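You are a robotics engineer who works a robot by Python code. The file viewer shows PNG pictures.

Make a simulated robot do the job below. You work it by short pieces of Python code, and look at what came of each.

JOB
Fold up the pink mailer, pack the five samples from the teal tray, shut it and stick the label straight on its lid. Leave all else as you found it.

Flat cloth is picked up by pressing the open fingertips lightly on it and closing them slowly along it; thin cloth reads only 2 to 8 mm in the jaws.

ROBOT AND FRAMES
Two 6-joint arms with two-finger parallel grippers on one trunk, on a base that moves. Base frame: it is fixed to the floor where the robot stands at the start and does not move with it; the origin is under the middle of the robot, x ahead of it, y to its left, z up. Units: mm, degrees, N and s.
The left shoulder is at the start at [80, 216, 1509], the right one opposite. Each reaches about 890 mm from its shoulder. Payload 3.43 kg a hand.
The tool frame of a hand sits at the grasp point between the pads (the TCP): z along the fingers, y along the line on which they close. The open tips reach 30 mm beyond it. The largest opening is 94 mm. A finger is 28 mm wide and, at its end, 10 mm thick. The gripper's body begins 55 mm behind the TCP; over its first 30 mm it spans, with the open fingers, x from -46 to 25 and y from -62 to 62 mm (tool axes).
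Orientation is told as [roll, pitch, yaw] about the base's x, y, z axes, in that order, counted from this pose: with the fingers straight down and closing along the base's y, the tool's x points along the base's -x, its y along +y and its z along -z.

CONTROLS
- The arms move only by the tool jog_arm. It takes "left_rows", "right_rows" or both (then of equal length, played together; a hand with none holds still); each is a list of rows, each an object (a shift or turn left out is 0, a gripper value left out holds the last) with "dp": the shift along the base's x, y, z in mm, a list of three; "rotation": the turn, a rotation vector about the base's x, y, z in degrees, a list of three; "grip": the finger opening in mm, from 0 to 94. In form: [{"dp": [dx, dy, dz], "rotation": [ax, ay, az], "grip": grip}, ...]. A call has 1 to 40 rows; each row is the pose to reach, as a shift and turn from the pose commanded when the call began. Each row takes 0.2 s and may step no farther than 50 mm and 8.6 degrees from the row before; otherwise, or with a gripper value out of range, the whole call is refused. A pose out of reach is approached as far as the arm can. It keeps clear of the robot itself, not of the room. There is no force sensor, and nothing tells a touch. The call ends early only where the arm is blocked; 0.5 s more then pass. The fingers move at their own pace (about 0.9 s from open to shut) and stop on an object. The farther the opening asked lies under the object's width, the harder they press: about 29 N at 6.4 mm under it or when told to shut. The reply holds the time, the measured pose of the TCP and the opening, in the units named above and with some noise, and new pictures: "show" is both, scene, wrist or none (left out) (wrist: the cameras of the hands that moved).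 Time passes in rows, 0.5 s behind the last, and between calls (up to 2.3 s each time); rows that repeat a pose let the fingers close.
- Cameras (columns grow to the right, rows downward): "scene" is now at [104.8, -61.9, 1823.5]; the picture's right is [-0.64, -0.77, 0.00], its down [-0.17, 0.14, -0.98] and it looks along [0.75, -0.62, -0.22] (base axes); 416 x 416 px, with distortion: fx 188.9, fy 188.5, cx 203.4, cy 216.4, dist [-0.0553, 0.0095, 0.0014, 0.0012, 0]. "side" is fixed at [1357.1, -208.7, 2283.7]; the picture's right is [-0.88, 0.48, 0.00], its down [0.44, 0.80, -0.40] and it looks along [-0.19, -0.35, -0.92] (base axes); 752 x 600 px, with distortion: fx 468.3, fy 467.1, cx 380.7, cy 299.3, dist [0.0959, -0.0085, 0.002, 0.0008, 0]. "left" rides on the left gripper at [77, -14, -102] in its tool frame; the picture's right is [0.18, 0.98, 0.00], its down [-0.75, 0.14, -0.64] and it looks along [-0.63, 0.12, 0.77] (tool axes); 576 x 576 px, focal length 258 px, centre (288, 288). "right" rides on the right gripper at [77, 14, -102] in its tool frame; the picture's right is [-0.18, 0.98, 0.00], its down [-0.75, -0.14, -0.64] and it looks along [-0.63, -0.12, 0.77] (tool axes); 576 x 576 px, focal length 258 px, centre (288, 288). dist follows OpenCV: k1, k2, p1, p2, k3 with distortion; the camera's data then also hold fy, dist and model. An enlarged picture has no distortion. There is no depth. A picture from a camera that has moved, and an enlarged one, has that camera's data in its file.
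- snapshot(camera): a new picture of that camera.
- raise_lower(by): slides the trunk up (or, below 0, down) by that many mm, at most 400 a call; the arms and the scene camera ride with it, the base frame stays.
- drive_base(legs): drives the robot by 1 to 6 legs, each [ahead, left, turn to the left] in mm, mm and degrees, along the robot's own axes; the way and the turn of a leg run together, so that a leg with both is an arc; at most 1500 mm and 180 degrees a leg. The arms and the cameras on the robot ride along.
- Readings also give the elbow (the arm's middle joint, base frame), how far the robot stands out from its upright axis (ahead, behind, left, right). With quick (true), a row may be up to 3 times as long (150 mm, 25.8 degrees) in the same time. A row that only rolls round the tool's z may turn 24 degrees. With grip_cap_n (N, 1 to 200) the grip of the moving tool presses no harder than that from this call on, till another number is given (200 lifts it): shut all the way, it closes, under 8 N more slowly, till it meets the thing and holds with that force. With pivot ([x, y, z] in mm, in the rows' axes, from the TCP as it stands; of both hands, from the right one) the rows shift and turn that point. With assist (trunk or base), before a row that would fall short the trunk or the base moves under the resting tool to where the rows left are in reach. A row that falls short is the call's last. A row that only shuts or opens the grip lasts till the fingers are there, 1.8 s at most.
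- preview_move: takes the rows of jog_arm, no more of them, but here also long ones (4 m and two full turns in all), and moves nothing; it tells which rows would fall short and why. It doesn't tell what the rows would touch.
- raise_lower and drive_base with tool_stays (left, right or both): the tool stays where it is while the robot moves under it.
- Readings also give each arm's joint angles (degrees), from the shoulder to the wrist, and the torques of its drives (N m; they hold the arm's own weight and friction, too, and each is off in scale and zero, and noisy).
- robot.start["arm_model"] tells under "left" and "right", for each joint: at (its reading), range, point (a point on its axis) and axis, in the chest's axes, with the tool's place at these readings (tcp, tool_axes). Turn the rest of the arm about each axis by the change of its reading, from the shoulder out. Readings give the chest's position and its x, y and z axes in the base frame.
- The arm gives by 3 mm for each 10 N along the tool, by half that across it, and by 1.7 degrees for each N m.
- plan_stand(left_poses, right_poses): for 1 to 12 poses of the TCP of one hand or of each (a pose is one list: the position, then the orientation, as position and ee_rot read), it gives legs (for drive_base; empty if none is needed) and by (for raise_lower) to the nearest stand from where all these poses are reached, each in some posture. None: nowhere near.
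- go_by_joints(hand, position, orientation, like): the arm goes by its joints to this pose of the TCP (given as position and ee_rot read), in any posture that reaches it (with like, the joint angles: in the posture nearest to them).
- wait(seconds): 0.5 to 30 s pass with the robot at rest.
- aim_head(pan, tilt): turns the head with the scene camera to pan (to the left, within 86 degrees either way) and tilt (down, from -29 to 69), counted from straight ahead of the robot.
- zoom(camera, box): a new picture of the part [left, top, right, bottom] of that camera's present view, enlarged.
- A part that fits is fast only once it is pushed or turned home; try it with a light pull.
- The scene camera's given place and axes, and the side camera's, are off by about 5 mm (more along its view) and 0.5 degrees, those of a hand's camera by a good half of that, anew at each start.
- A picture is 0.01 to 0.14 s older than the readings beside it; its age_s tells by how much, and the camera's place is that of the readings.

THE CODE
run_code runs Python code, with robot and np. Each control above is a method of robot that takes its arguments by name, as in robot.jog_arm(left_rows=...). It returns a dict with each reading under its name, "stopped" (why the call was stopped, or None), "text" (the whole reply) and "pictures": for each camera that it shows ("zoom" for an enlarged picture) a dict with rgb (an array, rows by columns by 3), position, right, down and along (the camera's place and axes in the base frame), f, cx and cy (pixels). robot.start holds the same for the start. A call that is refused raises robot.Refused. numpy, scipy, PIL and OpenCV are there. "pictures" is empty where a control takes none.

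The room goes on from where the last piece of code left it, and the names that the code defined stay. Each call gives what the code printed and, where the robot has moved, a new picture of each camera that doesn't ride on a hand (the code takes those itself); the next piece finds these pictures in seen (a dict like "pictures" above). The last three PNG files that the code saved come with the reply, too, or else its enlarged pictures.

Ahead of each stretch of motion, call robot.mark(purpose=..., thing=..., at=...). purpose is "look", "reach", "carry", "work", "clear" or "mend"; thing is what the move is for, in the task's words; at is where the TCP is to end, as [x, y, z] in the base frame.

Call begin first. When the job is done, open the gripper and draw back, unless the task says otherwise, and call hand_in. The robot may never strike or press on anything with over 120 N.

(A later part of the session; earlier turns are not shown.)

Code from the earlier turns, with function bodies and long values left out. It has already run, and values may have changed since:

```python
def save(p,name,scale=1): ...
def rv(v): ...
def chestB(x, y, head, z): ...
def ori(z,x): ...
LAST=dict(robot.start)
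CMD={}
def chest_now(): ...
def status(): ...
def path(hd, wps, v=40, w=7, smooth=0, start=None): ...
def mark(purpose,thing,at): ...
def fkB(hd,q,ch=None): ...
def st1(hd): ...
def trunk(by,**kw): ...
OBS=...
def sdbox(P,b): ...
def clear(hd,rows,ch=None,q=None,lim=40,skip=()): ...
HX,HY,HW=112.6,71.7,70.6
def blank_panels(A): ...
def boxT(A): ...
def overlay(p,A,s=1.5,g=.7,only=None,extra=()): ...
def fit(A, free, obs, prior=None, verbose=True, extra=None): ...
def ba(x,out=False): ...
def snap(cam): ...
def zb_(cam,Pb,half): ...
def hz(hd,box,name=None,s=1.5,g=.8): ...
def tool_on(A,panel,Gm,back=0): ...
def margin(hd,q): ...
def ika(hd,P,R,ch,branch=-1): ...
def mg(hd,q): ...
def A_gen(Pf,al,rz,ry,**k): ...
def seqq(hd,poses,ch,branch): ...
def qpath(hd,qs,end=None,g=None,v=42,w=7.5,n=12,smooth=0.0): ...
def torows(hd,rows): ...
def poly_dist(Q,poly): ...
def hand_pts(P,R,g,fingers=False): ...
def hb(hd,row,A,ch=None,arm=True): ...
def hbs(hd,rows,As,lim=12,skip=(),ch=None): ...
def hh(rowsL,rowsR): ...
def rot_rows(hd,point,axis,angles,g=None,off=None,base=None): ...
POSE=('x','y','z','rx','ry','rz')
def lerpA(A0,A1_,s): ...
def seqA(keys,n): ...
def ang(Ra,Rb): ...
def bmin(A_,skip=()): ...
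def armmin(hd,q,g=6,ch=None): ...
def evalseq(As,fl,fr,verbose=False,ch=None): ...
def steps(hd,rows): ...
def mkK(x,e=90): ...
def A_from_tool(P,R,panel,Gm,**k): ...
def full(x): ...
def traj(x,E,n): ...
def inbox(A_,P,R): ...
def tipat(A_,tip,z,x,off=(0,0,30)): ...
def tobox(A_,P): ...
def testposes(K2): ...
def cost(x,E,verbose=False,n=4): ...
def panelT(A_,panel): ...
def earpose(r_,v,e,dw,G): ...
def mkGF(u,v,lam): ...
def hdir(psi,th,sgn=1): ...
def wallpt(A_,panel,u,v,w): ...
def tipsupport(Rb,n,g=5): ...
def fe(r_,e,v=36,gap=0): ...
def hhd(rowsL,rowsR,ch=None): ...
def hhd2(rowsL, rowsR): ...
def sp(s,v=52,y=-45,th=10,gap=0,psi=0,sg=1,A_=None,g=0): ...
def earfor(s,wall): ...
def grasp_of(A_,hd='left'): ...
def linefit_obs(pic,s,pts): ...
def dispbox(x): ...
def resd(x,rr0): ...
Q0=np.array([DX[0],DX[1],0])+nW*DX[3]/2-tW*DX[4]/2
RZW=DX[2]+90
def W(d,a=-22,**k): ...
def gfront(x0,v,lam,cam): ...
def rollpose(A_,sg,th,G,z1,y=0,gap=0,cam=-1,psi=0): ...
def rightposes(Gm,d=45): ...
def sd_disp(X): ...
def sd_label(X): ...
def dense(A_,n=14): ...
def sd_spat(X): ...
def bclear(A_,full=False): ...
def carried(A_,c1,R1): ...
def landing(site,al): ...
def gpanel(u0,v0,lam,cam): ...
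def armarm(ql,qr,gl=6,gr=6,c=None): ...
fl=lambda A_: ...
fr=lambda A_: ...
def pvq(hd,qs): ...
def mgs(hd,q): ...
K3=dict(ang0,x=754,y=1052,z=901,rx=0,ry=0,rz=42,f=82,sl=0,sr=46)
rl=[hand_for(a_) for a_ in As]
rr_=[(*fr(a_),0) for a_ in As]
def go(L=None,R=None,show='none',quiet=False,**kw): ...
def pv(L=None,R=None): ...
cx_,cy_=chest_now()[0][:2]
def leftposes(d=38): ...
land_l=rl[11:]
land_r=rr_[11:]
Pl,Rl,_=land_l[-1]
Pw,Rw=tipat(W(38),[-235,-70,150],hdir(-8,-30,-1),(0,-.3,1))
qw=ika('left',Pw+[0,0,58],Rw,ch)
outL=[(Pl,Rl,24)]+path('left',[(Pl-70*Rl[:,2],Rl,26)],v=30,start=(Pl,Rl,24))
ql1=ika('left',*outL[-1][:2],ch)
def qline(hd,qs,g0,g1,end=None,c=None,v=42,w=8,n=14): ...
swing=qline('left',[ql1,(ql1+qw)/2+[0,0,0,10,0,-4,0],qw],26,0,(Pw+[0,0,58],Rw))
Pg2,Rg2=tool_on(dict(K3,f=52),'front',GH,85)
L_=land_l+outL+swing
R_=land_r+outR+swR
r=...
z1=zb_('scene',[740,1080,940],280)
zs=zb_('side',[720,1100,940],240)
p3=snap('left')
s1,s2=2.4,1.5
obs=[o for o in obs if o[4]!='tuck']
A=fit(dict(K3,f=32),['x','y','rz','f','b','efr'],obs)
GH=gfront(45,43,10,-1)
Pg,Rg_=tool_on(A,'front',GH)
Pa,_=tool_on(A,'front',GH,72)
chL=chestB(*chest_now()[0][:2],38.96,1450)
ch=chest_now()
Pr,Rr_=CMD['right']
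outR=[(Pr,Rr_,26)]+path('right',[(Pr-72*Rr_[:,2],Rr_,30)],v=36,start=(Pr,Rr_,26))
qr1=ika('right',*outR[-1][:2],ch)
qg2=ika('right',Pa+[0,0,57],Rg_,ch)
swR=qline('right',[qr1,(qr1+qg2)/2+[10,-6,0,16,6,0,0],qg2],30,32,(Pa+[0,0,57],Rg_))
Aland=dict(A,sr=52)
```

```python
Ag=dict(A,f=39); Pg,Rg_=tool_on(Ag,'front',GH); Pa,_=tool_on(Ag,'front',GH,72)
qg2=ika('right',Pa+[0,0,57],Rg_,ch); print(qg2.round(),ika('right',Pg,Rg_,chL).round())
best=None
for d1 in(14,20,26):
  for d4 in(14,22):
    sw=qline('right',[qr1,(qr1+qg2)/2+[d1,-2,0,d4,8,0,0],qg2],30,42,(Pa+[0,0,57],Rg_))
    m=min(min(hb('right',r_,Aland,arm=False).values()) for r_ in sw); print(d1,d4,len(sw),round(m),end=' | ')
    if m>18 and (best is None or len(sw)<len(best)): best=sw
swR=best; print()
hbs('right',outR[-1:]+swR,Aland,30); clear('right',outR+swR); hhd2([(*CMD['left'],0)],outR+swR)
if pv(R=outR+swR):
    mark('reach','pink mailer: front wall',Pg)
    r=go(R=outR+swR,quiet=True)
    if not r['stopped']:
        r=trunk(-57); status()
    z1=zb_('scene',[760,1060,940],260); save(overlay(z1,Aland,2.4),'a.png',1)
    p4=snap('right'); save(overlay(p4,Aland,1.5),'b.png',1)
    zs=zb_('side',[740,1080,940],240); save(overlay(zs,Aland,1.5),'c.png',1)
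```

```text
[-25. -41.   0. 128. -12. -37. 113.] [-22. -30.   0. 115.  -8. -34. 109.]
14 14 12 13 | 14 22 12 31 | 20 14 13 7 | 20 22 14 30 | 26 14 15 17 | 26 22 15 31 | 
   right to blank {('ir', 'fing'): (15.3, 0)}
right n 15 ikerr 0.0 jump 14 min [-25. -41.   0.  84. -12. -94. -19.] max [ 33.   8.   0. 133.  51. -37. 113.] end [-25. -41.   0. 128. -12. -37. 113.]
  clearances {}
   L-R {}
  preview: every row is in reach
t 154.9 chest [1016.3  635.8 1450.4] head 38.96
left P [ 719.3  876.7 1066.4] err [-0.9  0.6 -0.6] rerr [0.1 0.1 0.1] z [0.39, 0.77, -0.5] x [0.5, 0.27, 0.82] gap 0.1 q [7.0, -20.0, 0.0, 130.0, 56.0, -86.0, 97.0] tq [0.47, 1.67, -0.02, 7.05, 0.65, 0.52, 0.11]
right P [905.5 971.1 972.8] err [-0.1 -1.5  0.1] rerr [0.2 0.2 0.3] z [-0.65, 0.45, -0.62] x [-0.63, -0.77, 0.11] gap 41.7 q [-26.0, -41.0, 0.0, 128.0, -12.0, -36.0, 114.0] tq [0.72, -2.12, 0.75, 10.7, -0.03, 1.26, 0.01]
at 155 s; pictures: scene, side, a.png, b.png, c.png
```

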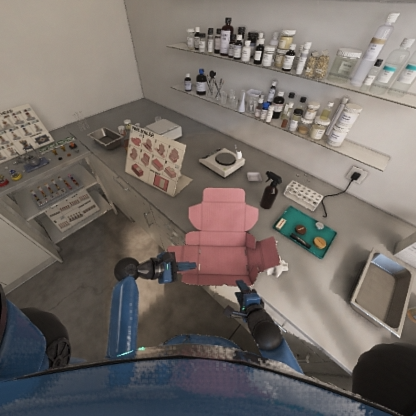

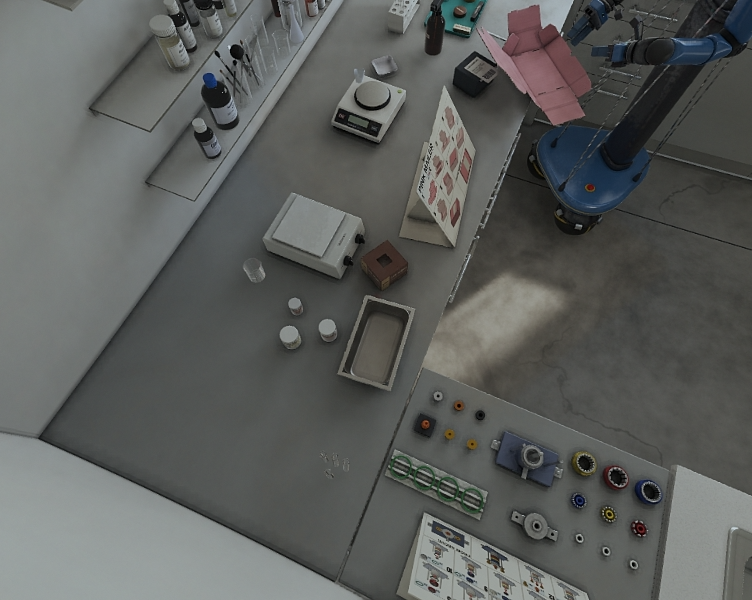

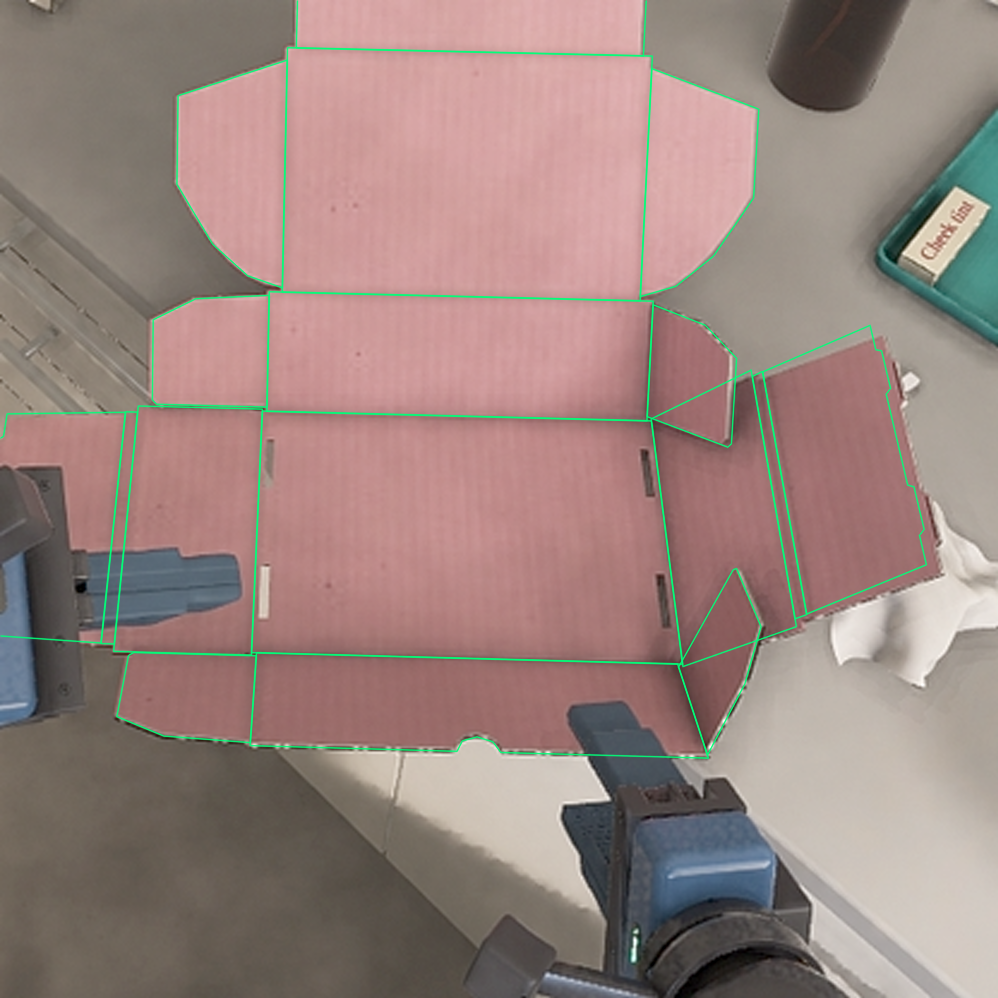

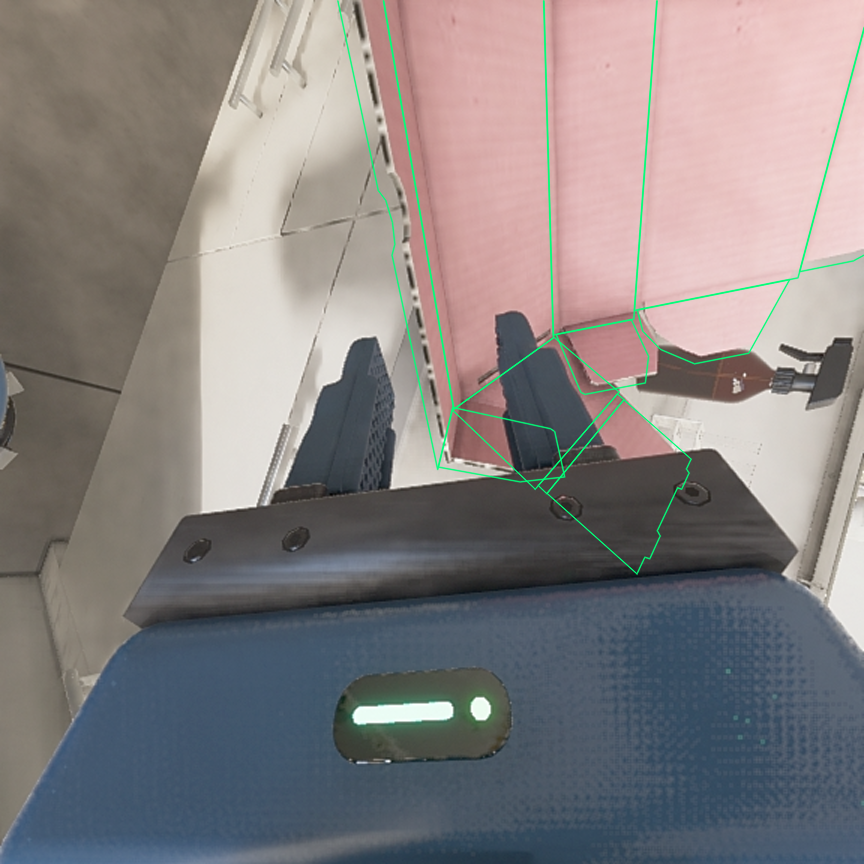

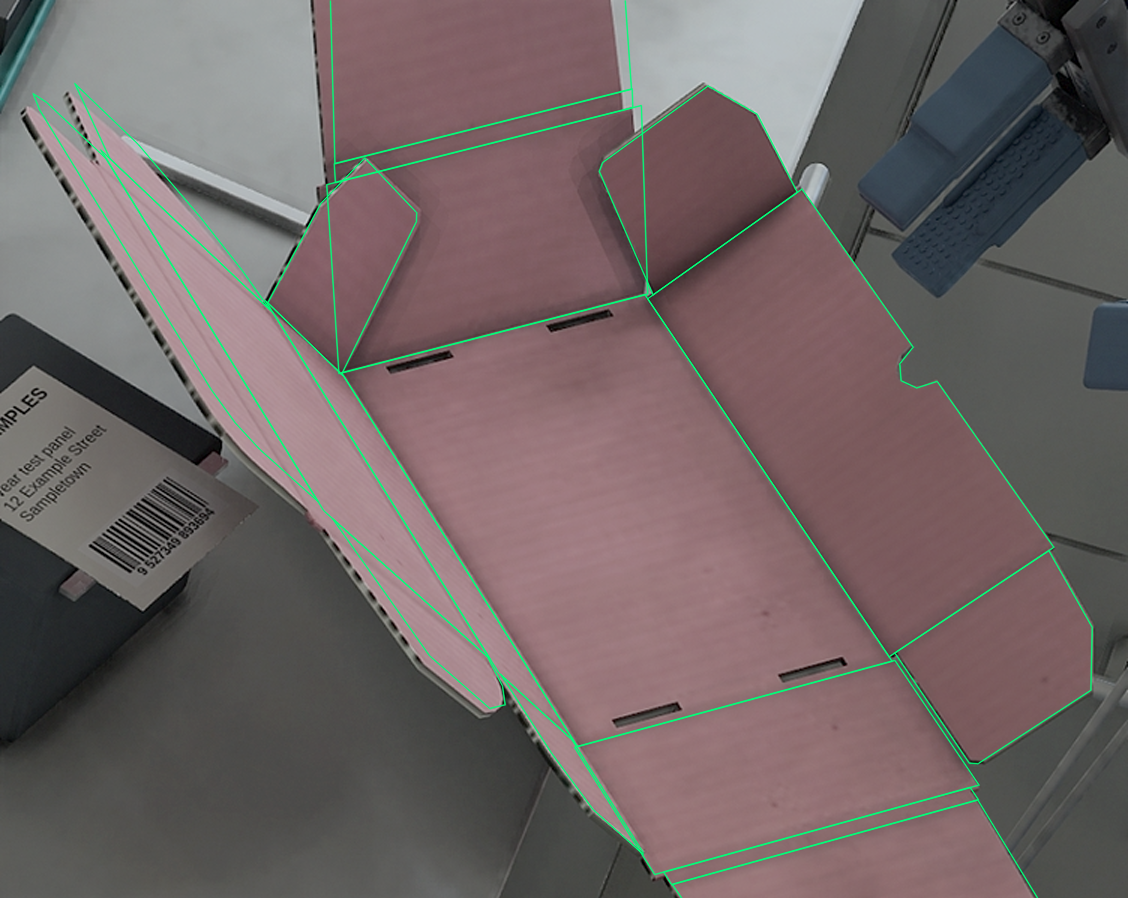

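```python
ch=chest_now(); A=dict(Aland,sr=47.5)
Ag=dict(A,f=39); Pg,Rg_=tool_on(Ag,'front',GH)
appr=path('right',[(Pg,Rg_,38)],v=26)
hbs('right',appr,A,12); 
for r_ in appr: H,rad=hand_pts(*r_,True); print(round((sdbox(H,OBS['bench'])-rad).min(),1),end=' ')
def Wd(psi,d,a,**k):
    n_=rv([0,0,psi-90])@[1,0,0];t_=rv([0,0,psi-90])@[0,1,0];c=Q0+n_*(72.7+d)+t_*a
    return dict(dict({k_:v for k_,v in A.items() if k_ not in POSE},x=c[0],y=c[1],z=901,rx=0,ry=0,rz=psi),**k)
def bprop(d): return max(45.5,np.degrees(np.arctan2(71.3,max(d-.5,.01))))
keys=[Ag,Wd(58,85,-55,f=50,z=902),Wd(69,55,-62,f=60,z=902),Wd(RZW,39,-40,f=66,z=901.5),Wd(RZW,38,-22,f=66)]
As=seqA(keys,[3,3,2,1])
for a_ in As:
    d=tobox(a_,Q0+[0,0,901])[1]-72.7; a_['b']=bprop(d); print(round(d),round(a_['b']),bclear(a_,True))
rr_=[(*tool_on(a_,'front',GH),0) for a_ in As]
clear('right',appr+rr_); steps('right',appr+rr_)
AW=As[-1]
def earp(A_,which,r_,e,v=38,gap=0,dw=0,Z=None,X=None):
    """closed fingertips pushing ear 'which' (efl, ebl, efr, ebr) at radius r_ and fold e"""
    wall='front' if which[1]=='f' else 'back'; k=(1 if which[2]=='r' else -1)*(-1 if wall=='front' else 1)
    Rb=ori(Z,X); Tf=blank_panels(A_)[wall][0]; e_=np.radians(e)
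    rad=Tf[:3,:3]@[k*np.cos(e_),0,np.sin(e_)]; n=Tf[:3,:3]@[-k*np.sin(e_),0,np.cos(e_)]
    c=(Tf@[k*110,v,dw,1])[:3]+rad*r_-n*(1+gap+tipsupport(Rb,n))
    return (*tipat(A_,c,Z,X),0)
ZF,XF=hdir(0,-20,-1),(0,0,1); ZK,XK=hdir(0,-22,-1),(0,-.2,1)
toF=path('left',[earp(AW,'efl',90,0,40,25,Z=ZF,X=XF),earp(AW,'efl',48,0,40,8,Z=ZF,X=XF)],v=30,w=7,smooth=.4)
es=[10,30,50,70,90,108,124,137]
sF=[earp(AW,'efl',48,e,38,Z=ZF,X=XF) for e in es]
mid=path('left',[(*tipat(AW,[-150,-35,72],ZF,XF),0),(*tipat(AW,[-198,20,62],ZK,XK),0),earp(AW,'ebl',92,0,42,6,Z=ZK,X=XK),earp(AW,'ebl',48,0,42,7,Z=ZK,X=XK)],v=40,smooth=.25,start=sF[-1])
sB=[earp(AW,'ebl',47,e,38,dw=dw,Z=ZK,X=XK) for e,dw in zip(es,[3,8,11,11,8,4,0,0])]
hbs('left',toF,AW,14);hbs('left',sF,[dict(AW,efl=e) for e in es],14);hbs('left',mid[1:],dict(AW,efl=66),14);hbs('left',sB,[dict(AW,efl=66,ebl=e) for e in es],14)
allL=toF+sF+mid+sB; clear('left',allL); steps('left',allL); hhd2(allL,rr_[-1:]); print(len(toF),len(mid))
print(min((sdbox(hand_pts(*r_,True)[0],OBS['bench'])-hand_pts(*r_,True)[1]).min() for r_ in allL))
```

```text
right to blank {('front', 'fing'): (9.2, 2)}
45.3 30.1 18.3 103 46 {'disp': (24, 'lid'), 'label': (18, 'lid'), 'tissue': (13, 'sr'), 'spat': (15, 'sr')}
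94 46 {'disp': (21, 'lid'), 'label': (14, 'lid'), 'tissue': (13, 'sr'), 'spat': (12, 'sr')}
85 46 {'disp': (13, 'lid'), 'label': (10, 'lid'), 'tissue': (21, 'sr'), 'spat': (6, 'sr')}
75 46 {'disp': (6, 'lid'), 'label': (9, 'lid'), 'tissue': (23, 'front'), 'spat': (3, 'base')}
65 48 {'disp': (3, 'lid'), 'label': (6, 'lid'), 'tissue': (31, 'efr'), 'spat': (0, 'base')}
55 53 {'disp': (2, 'lid'), 'label': (6, 'lid'), 'tissue': (39, 'front'), 'spat': (0, 'front')}
47 57 {'disp': (2, 'dr'), 'label': (6, 'lid'), 'spat': (4, 'efr')}
39 62 {'disp': (1, 'dr'), 'label': (7, 'dr'), 'spat': (10, 'front')}
38 62 {'disp': (1, 'lid'), 'label': (8, 'lid'), 'spat': (8, 'front')}
right n 12 ikerr 0.0 jump 25 min [-24. -37.   0.  97. -10. -90.  51.] max [  7.   5.   0. 124.  26. -34. 111.] end [  7.   5.   0.  97.  23. -90.  51.]
  clearances {'bench': (37, 'hand', 4), 'tissue': (26, 'hand', 9)}
  steps right 24.0 6.4
   left to blank {('efl', 'fing'): (4.4, 6)}
   left to blank {('efl', 'fing'): (-2.9, 0)}
   left to blank {('efl', 'fing'): (9.6, 0), ('ebl', 'fing'): (3.8, 6)}
   left to blank {('ebl', 'fing'): (-5.8, 1), ('dl', 'body'): (13.4, 7)}
left n 31 ikerr 0.0 jump 8 min [-18. -28.   0.  74.  57. -79.  77.] max [ 13.   7.   0. 126.  74. -40. 108.] end [ -6.   4.   0.  84.  64. -54.  91.]
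  clearances {}
  steps left 36.8 5.6
   L-R {}
7 8
15.555071488607759
at 155 s; pictures: none, as the robot has not moved
```

```python
keys=[Ag,Wd(56,86,-66,f=50,z=902),Wd(68,54,-82,f=60,z=902),Wd(RZW,37,-58,f=66,z=901.5),Wd(RZW,36,-24,f=66)]
As=seqA(keys,[3,3,2,2]); ok=True
for a_ in As:
    d=tobox(a_,Q0+[0,0,901])[1]-72.7; a_['b']=bprop(d); H,rad=hand_pts(*tool_on(a_,'front',GH),6,True); print(round(d),round(a_['b']),bclear(a_,True),round((sd_spat(H)-rad).min()))
rr_=[(*tool_on(a_,'front',GH),0) for a_ in As]; AW=As[-1]
toF=path('left',[earp(AW,'efl',90,0,40,25,Z=ZF,X=XF),earp(AW,'efl',48,0,40,8,Z=ZF,X=XF)],v=30,w=7,smooth=.4)
Lrows=[(*CMD['left'],0)]*(len(rr_)+2-len(toF))+toF; Rrows=rr_+[rr_[-1]]*2
hbs('left',Lrows,As,25); hhd2(Lrows,Rrows)
if pv(R=appr+rr_):
    mark('reach','pink mailer: front wall',Pg)
    r=go(R=appr+[(Pg,Rg_,0)],quiet=True); print(LAST['right_finger_gap'])
    z1=zb_('scene',[760,1060,940],260); save(overlay(z1,Ag,2.4),'a.png',1)
    p4=snap('right'); save(overlay(p4,Ag,1.5),'b.png',1)
    zs=zb_('side',[740,1080,940],240); save(overlay(zs,Ag,1.5),'c.png',1); status()
```

```text
104 46 {'disp': (25, 'lid'), 'label': (19, 'lid'), 'tissue': (18, 'sr'), 'spat': (19, 'sr')} 113
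96 46 {'disp': (22, 'lid'), 'label': (14, 'lid'), 'tissue': (18, 'sr'), 'spat': (19, 'sr')} 104
86 46 {'disp': (12, 'lid'), 'label': (10, 'lid'), 'tissue': (28, 'sr'), 'spat': (20, 'sr')} 96
75 46 {'disp': (7, 'lid'), 'label': (8, 'lid'), 'tissue': (36, 'sr'), 'spat': (14, 'sr')} 84
65 48 {'disp': (4, 'dr'), 'label': (5, 'lid'), 'tissue': (39, 'front'), 'spat': (7, 'sr')} 73
54 53 {'disp': (3, 'dr'), 'label': (5, 'lid'), 'spat': (4, 'sr')} 60
45 58 {'disp': (2, 'dr'), 'label': (6, 'lid'), 'spat': (8, 'front')} 43
37 63 {'disp': (1, 'dr'), 'label': (7, 'dr'), 'spat': (14, 'efr')} 29
36 63 {'disp': (1, 'dr'), 'label': (8, 'dr'), 'spat': (12, 'front')} 17
36 64 {'disp': (1, 'dr'), 'label': (8, 'dr'), 'spat': (10, 'front')} 7
   left to blank {('efl', 'fing'): (4.4, 11)}
   L-R {}
  preview: every row is in reach
7.0
t 156.4 chest [1016.   635.8 1450.5] head 38.96
left P [ 719.3  876.5 1066. ] err [-0.9  0.5 -1. ] rerr [-0.   0.2  0.1] z [0.39, 0.77, -0.5] x [0.5, 0.28, 0.82] gap 0.1 q [7.0, -20.0, 0.0, 130.0, 56.0, -86.0, 97.0] tq [-0.44, 1.44, 0.14, 7.14, 0.68, 0.53, 0.05]
right P [ 860.7 1006.   928.8] err [1.5 1.2 0.7] rerr [0.2 0.3 0.4] z [-0.65, 0.45, -0.61] x [-0.63, -0.77, 0.11] gap 7.0 q [-22.0, -31.0, 0.0, 115.0, -8.0, -33.0, 108.0] tq [0.35, -0.61, 0.46, 10.29, 0.0, 0.98, 0.05]
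at 156 s; pictures: scene, side, a.png, b.png, c.png
```

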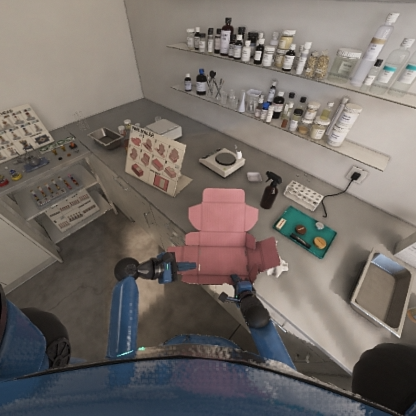

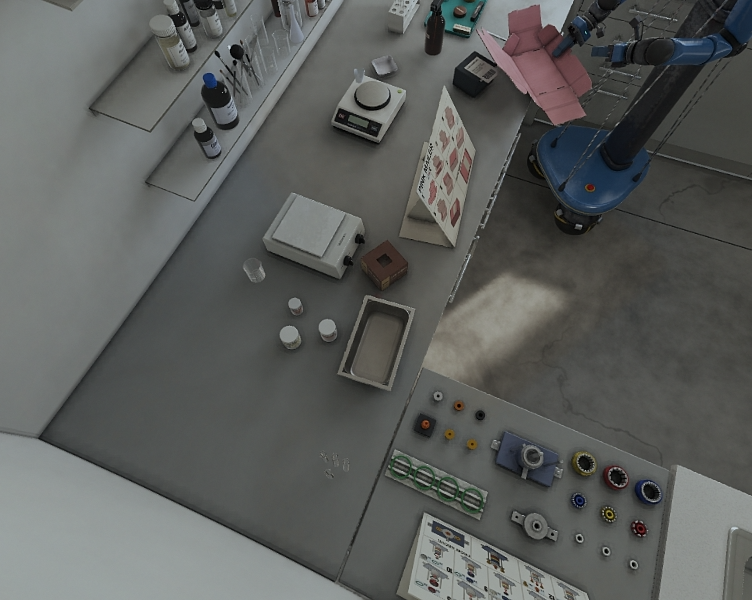

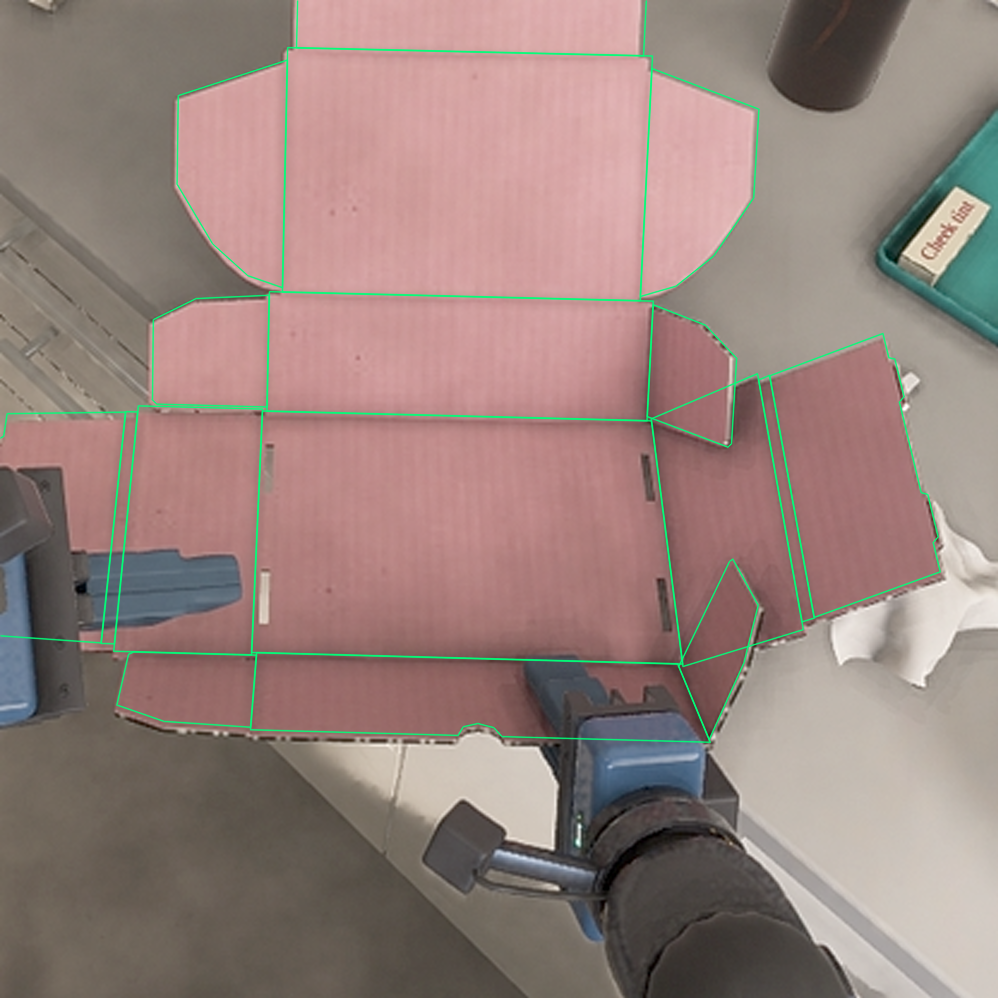

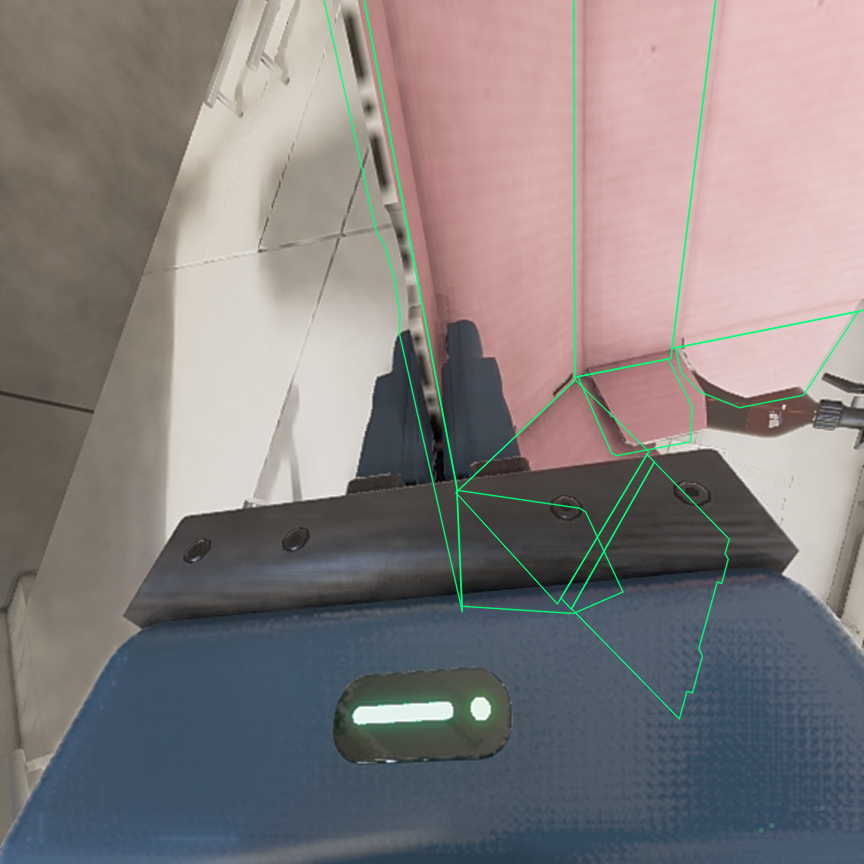

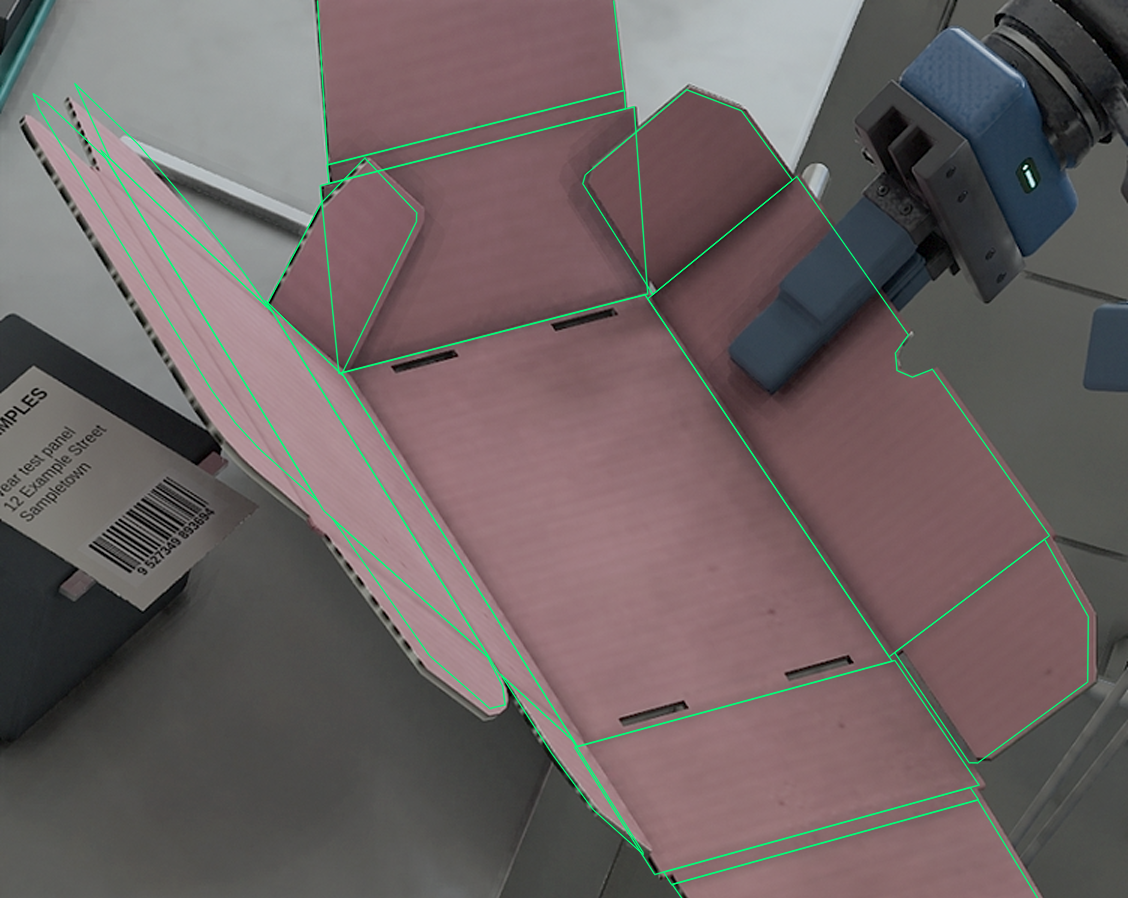

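```python
mark('carry','pink mailer: back wall against the side of the label dispenser',rr_[-1][0])
r=go(L=Lrows,R=Rrows)
A=dict(AW)
z1=zb_('scene',[730,1100,940],260); save(overlay(z1,A,2.4),'a.png',1)
p3=snap('left'); save(overlay(p3,A,1.5),'b.png',1)
zs=zb_('side',[720,1120,940],230); save(overlay(zs,A,1.5),'c.png',1)
```

```text
t 159.2 chest [1016.3  635.8 1450.5] head 38.96
left P [785.7 928.4 935.3] err [-0.7 -1.4 -1.2] rerr [-0.1  0.1 -0.1] z [0.31, 0.89, -0.34] x [0.11, 0.32, 0.94] gap 0.1 q [-16.0, -22.0, 0.0, 102.0, 72.0, -42.0, 96.0] tq [0.99, 1.37, -0.11, 7.73, 0.54, 0.05, 0.16]
right P [ 841.5 1154.8  941.1] err [ 1.7 -1.2  0.8] rerr [-0.1  0.7  0.2] z [-0.45, -0.04, -0.89] x [-0.25, -0.95, 0.16] gap 7.1 q [7.0, 5.0, 0.0, 98.0, 23.0, -90.0, 51.0] tq [0.46, 12.03, 0.53, 8.59, 0.09, 0.81, 0.04]
at 159 s; pictures: scene, side, a.png, b.png, c.png
```

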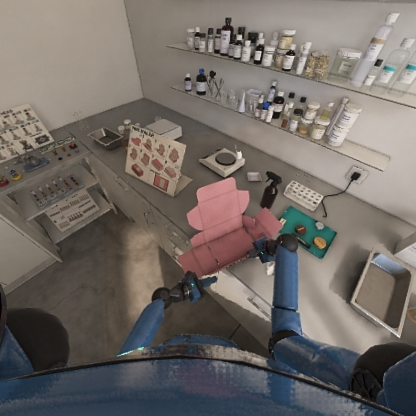

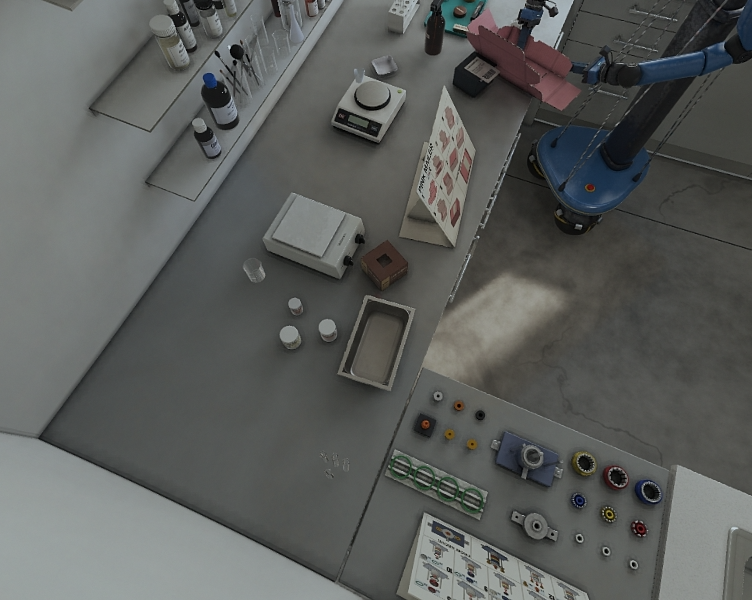

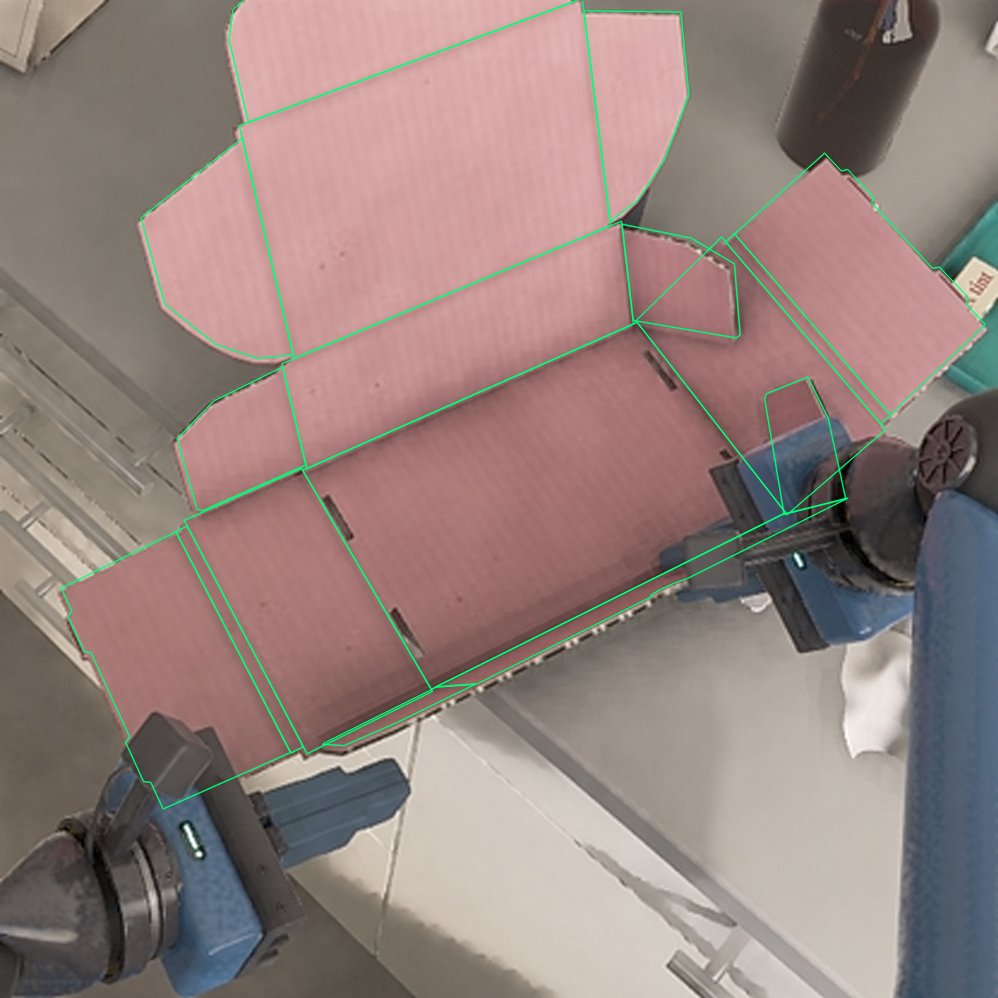

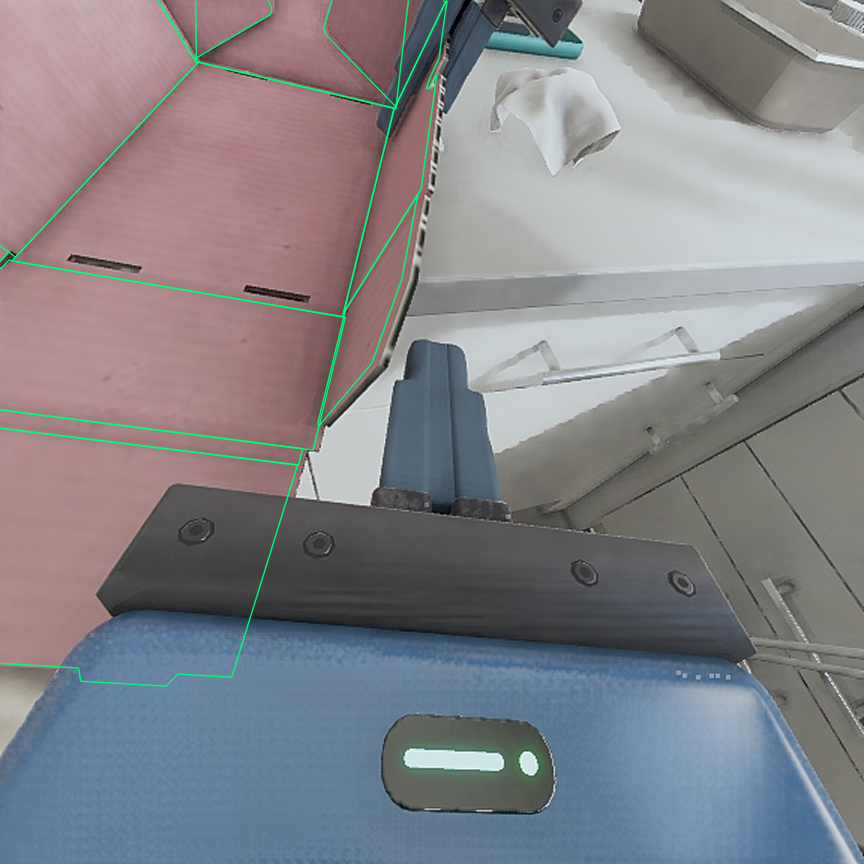

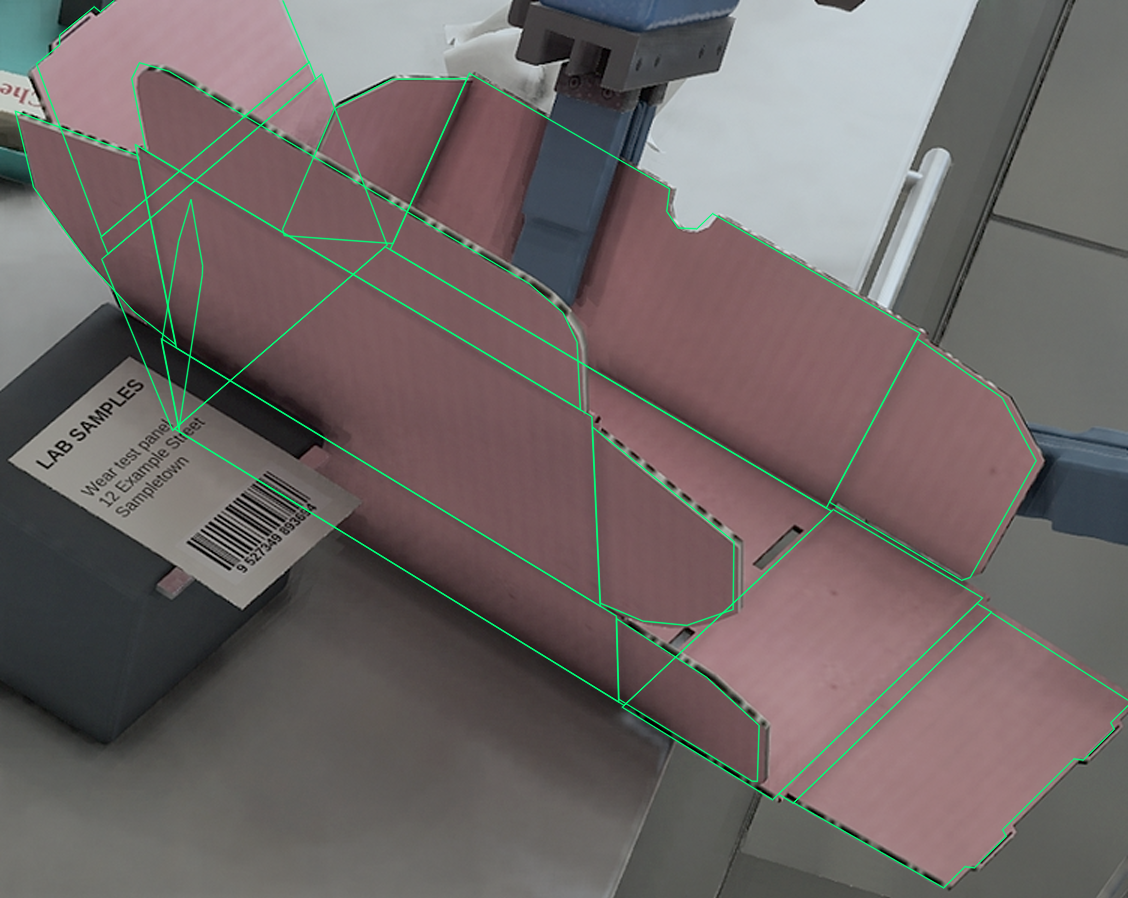

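```python
def shiftA(A_,dx=0,dy=0,dz=0,**k):
    d=boxT(A_)[:3,:3]@[dx,dy,dz]; return dict(A_,x=A_['x']+d[0],y=A_['y']+d[1],z=A_['z']+d[2],**k)
A=shiftA(AW,-1.5,-1.3,b=63,f=65,sr=46)
sF=[earp(A,'efl',48,e,38,Z=ZF,X=XF) for e in es]
mid=path('left',[(*tipat(A,[-150,-35,72],ZF,XF),0),(*tipat(A,[-198,20,62],ZK,XK),0),earp(A,'ebl',92,0,42,6,Z=ZK,X=XK),earp(A,'ebl',48,0,42,7,Z=ZK,X=XK)],v=40,smooth=.25,start=sF[-1])
sB=[earp(A,'ebl',47,e,38,dw=dw,Z=ZK,X=XK) for e,dw in zip(es,[3,8,11,11,8,4,0,0])]
if pv(L=sF+mid+sB):
    mark('work','pink mailer: fold the front-left ear in',sF[-1][0])
    r=go(L=sF,quiet=True); pa=snap('left'); st1('right')
    mark('reach','pink mailer: back-left ear',mid[-1][0])
    r=go(L=mid,quiet=True); pb_=snap('left')
    save(overlay(pa,dict(A,efl=137),1.3),'a.png',1); save(overlay(pb_,dict(A,efl=66),1.3),'b.png',1)
    z1=zb_('scene',[700,1060,940],230); save(overlay(z1,dict(A,efl=66),2.2),'c.png',1)
```

```text
preview: every row is in reach
r cmd [ 839.8 1156.   940.3] P [ 839.  1155.5  941.6] err [-0.8 -0.5  1.3] rerr [ 0.   0.7 -0.1] gap 7.1 tq [0.12, 10.82, 0.61, 8.77, 0.22, 0.21, -0.02]
at 163 s; pictures: scene, side, a.png, b.png, c.png
```

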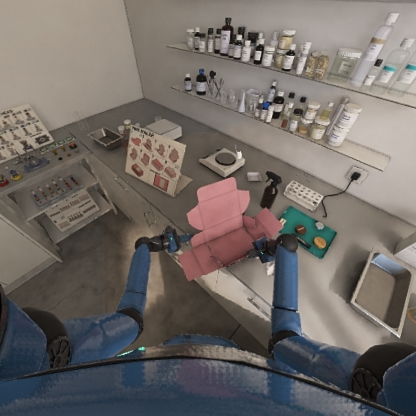

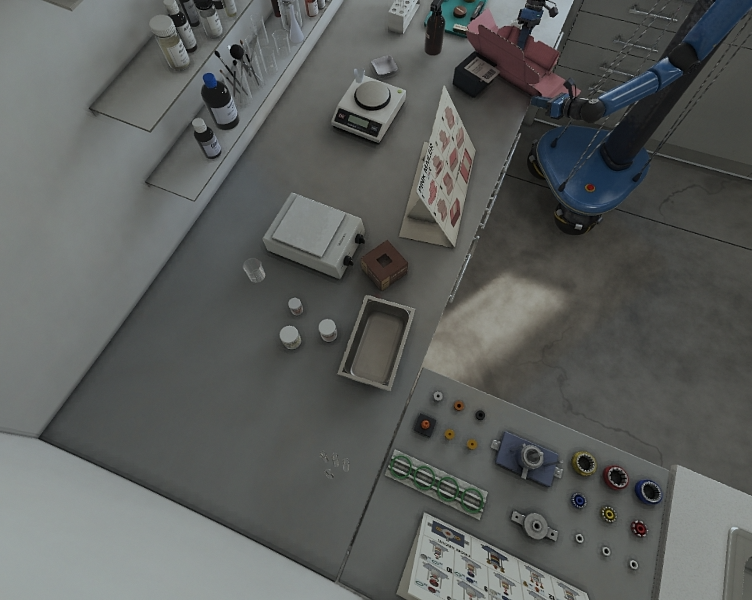

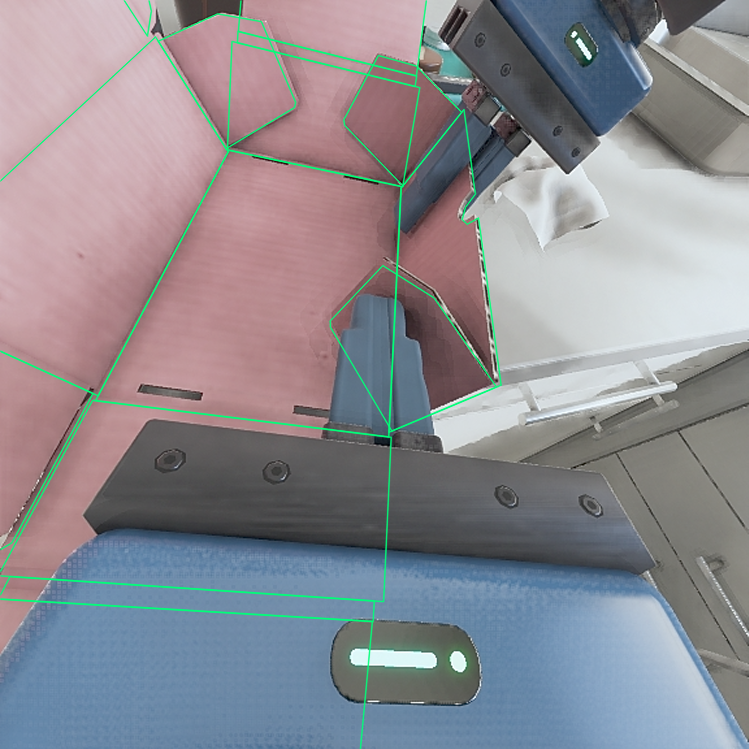

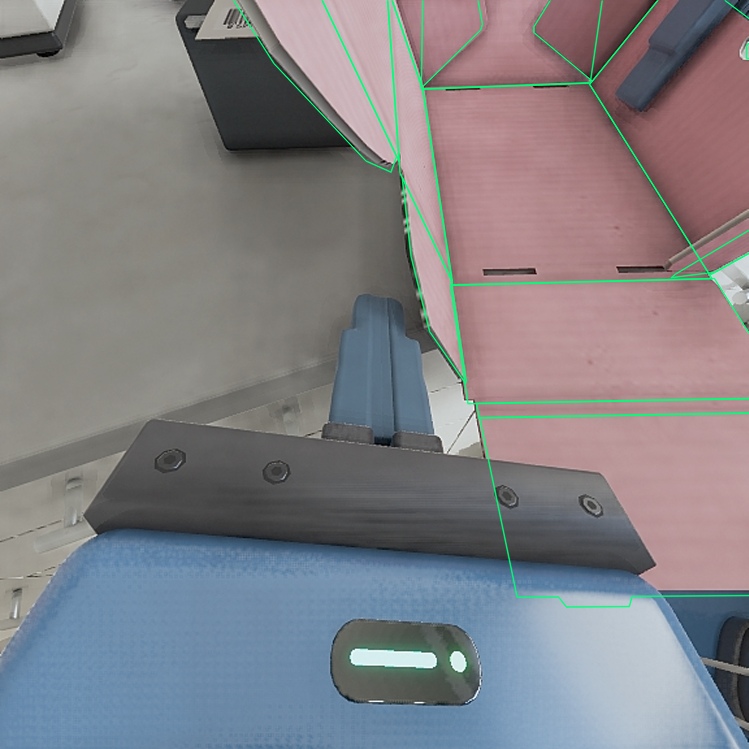

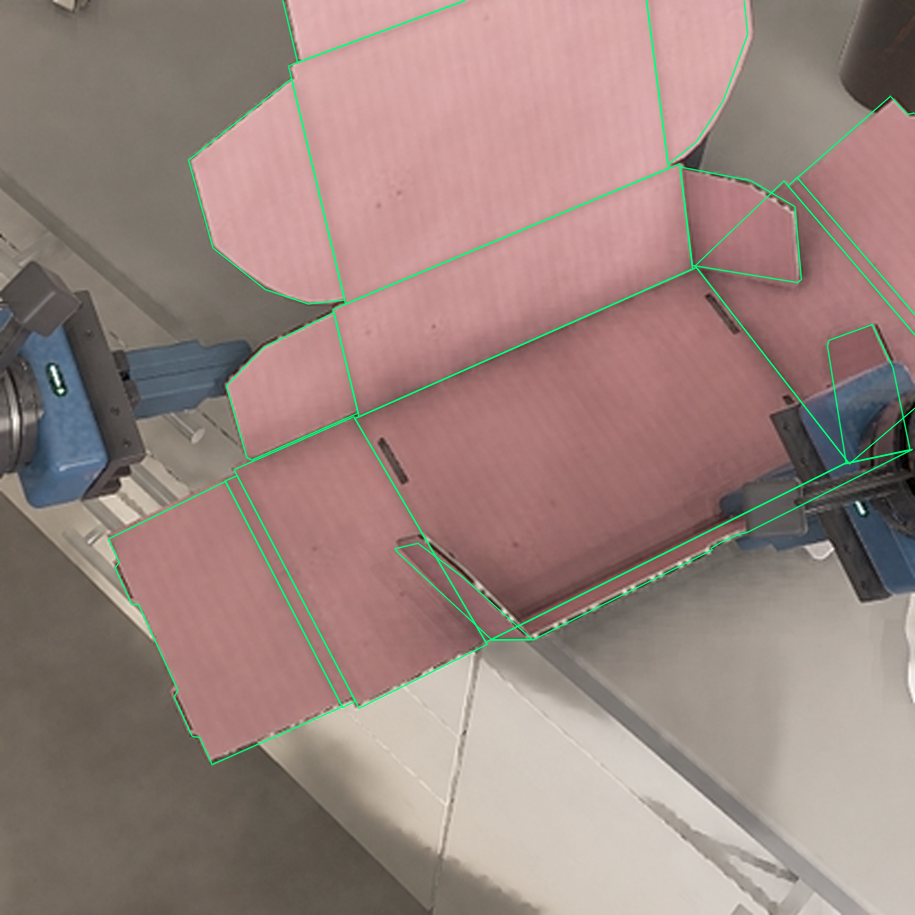

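```python
A.update(efl=70)
mark('work','pink mailer: fold the back-left ear in',sB[-1][0])
r=go(L=sB,quiet=True); pa=snap('left'); st1('right'); st1('left')
save(overlay(pa,dict(A,ebl=137),1.3),'a.png',1)
A.update(ebl=68)
XV=(0,-1,0)
def sp2(A_,s,v,y,th,gap=0,sg=-1,X=XV):
    Z=hdir(0,th,sg);Rb=ori(Z,X); s_=np.radians(s)
    rad=np.array([sg*np.cos(s_),0,np.sin(s_)]);n=np.array([-sg*np.sin(s_),0,np.cos(s_)])
    c=np.array([sg*HX,y,0])+rad*v-n*(1+gap+tipsupport(Rb,n)); return (*tipat(A_,c,Z,X),0)
wps=[(*tipat(A,[-160,55,62],hdir(0,-18,-1),(0,-.6,1)),0),(*tipat(A,[-218,103,40],hdir(0,-6,-1),(0,-1,.6)),0),(*tipat(A,[-218,106,-26],hdir(0,6,-1),(0,-1,.15)),0),(*tipat(A,[-190,45,-30],hdir(0,12,-1),XV),0),sp2(A,0,66,-12,12,6)]
under=path('left',wps,v=40,w=8.4,smooth=.25)
ss=[8,22,37,52,67,80]
raise_=[sp2(A,s,66-14*s/80,-12,12-12*s/80) for s in ss]
print([np.round(tobox(A,r_[0]+30*r_[1][:,2])).tolist() for r_ in under])
hbs('left',under[2:],A,16); hbs('left',raise_,[dict(A,sl=s,efl=max(70,earfor(s,65)),ebl=max(68,earfor(s,63))) for s in ss],16)
clear('left',under+raise_); steps('left',under+raise_); pv(L=under+raise_)
print(min((sdbox(hand_pts(*r_,True)[0],(-1000,1365,1018,1930,0,900))-hand_pts(*r_,True)[1]).min() for r_ in under+raise_))
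```

```text
r cmd [ 839.8 1156.   940.3] P [ 839.2 1155.1  941.6] err [-0.6 -0.9  1.3] rerr [ 0.2  0.6 -0.1] gap 7.1 tq [-0.14, 11.09, 0.62, 8.47, 0.29, 0.35, 0.02]
l cmd [ 654.2 1054.9  963.9] P [ 653.7 1054.3  962.2] err [-0.5 -0.6 -1.7] rerr [-0.3 -0.  -0.1] gap 0.1 tq [-0.02, 7.78, 0.14, 7.83, 0.66, 0.34, 0.12]
[[-112.0, 54.0, 56.0], [-142.0, 55.0, 60.0], [-166.0, 60.0, 60.0], [-181.0, 73.0, 54.0], [-197.0, 86.0, 48.0], [-212.0, 98.0, 42.0], [-218.0, 104.0, 27.0], [-218.0, 105.0, 7.0], [-218.0, 106.0, -14.0], [-212.0, 92.0, -27.0], [-196.0, 59.0, -29.0], [-186.0, 24.0, -26.0], [-179.0, -12.0, -19.0]]
   left to blank {('il', 'fing'): (5.5, 10), ('sl', 'fing'): (6.1, 10), ('pl', 'fing'): (6.1, 10), ('il', 'body'): (6.6, 10)}
   left to blank {('sl', 'fing'): (0.3, 5), ('pl', 'fing'): (0.3, 0), ('il', 'body'): (9.5, 0), ('il', 'fing'): (1.6, 0), ('efl', 'fing'): (8.5, 5)}
left n 19 ikerr 12.5 jump 24 min [ -4.  -7.   0.  14.  67. -88. -60.] max [ 20.  23.   0.  89. 118. -56.  81.] end [ -4.  -6.   0.  78. 103. -56. -22.]
  clearances {}
  steps left 37.3 7.8
  preview: left hand would fall short: row 10, 11, 12 (row 10: the arm is stretched; short by 17.0 mm and 6.0 degrees; another posture of the arm reaches the last pose; with assist the robot looks for a place from which the rows are in reach)
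38.830649724154455
at 165 s; pictures: scene, side, a.png
```

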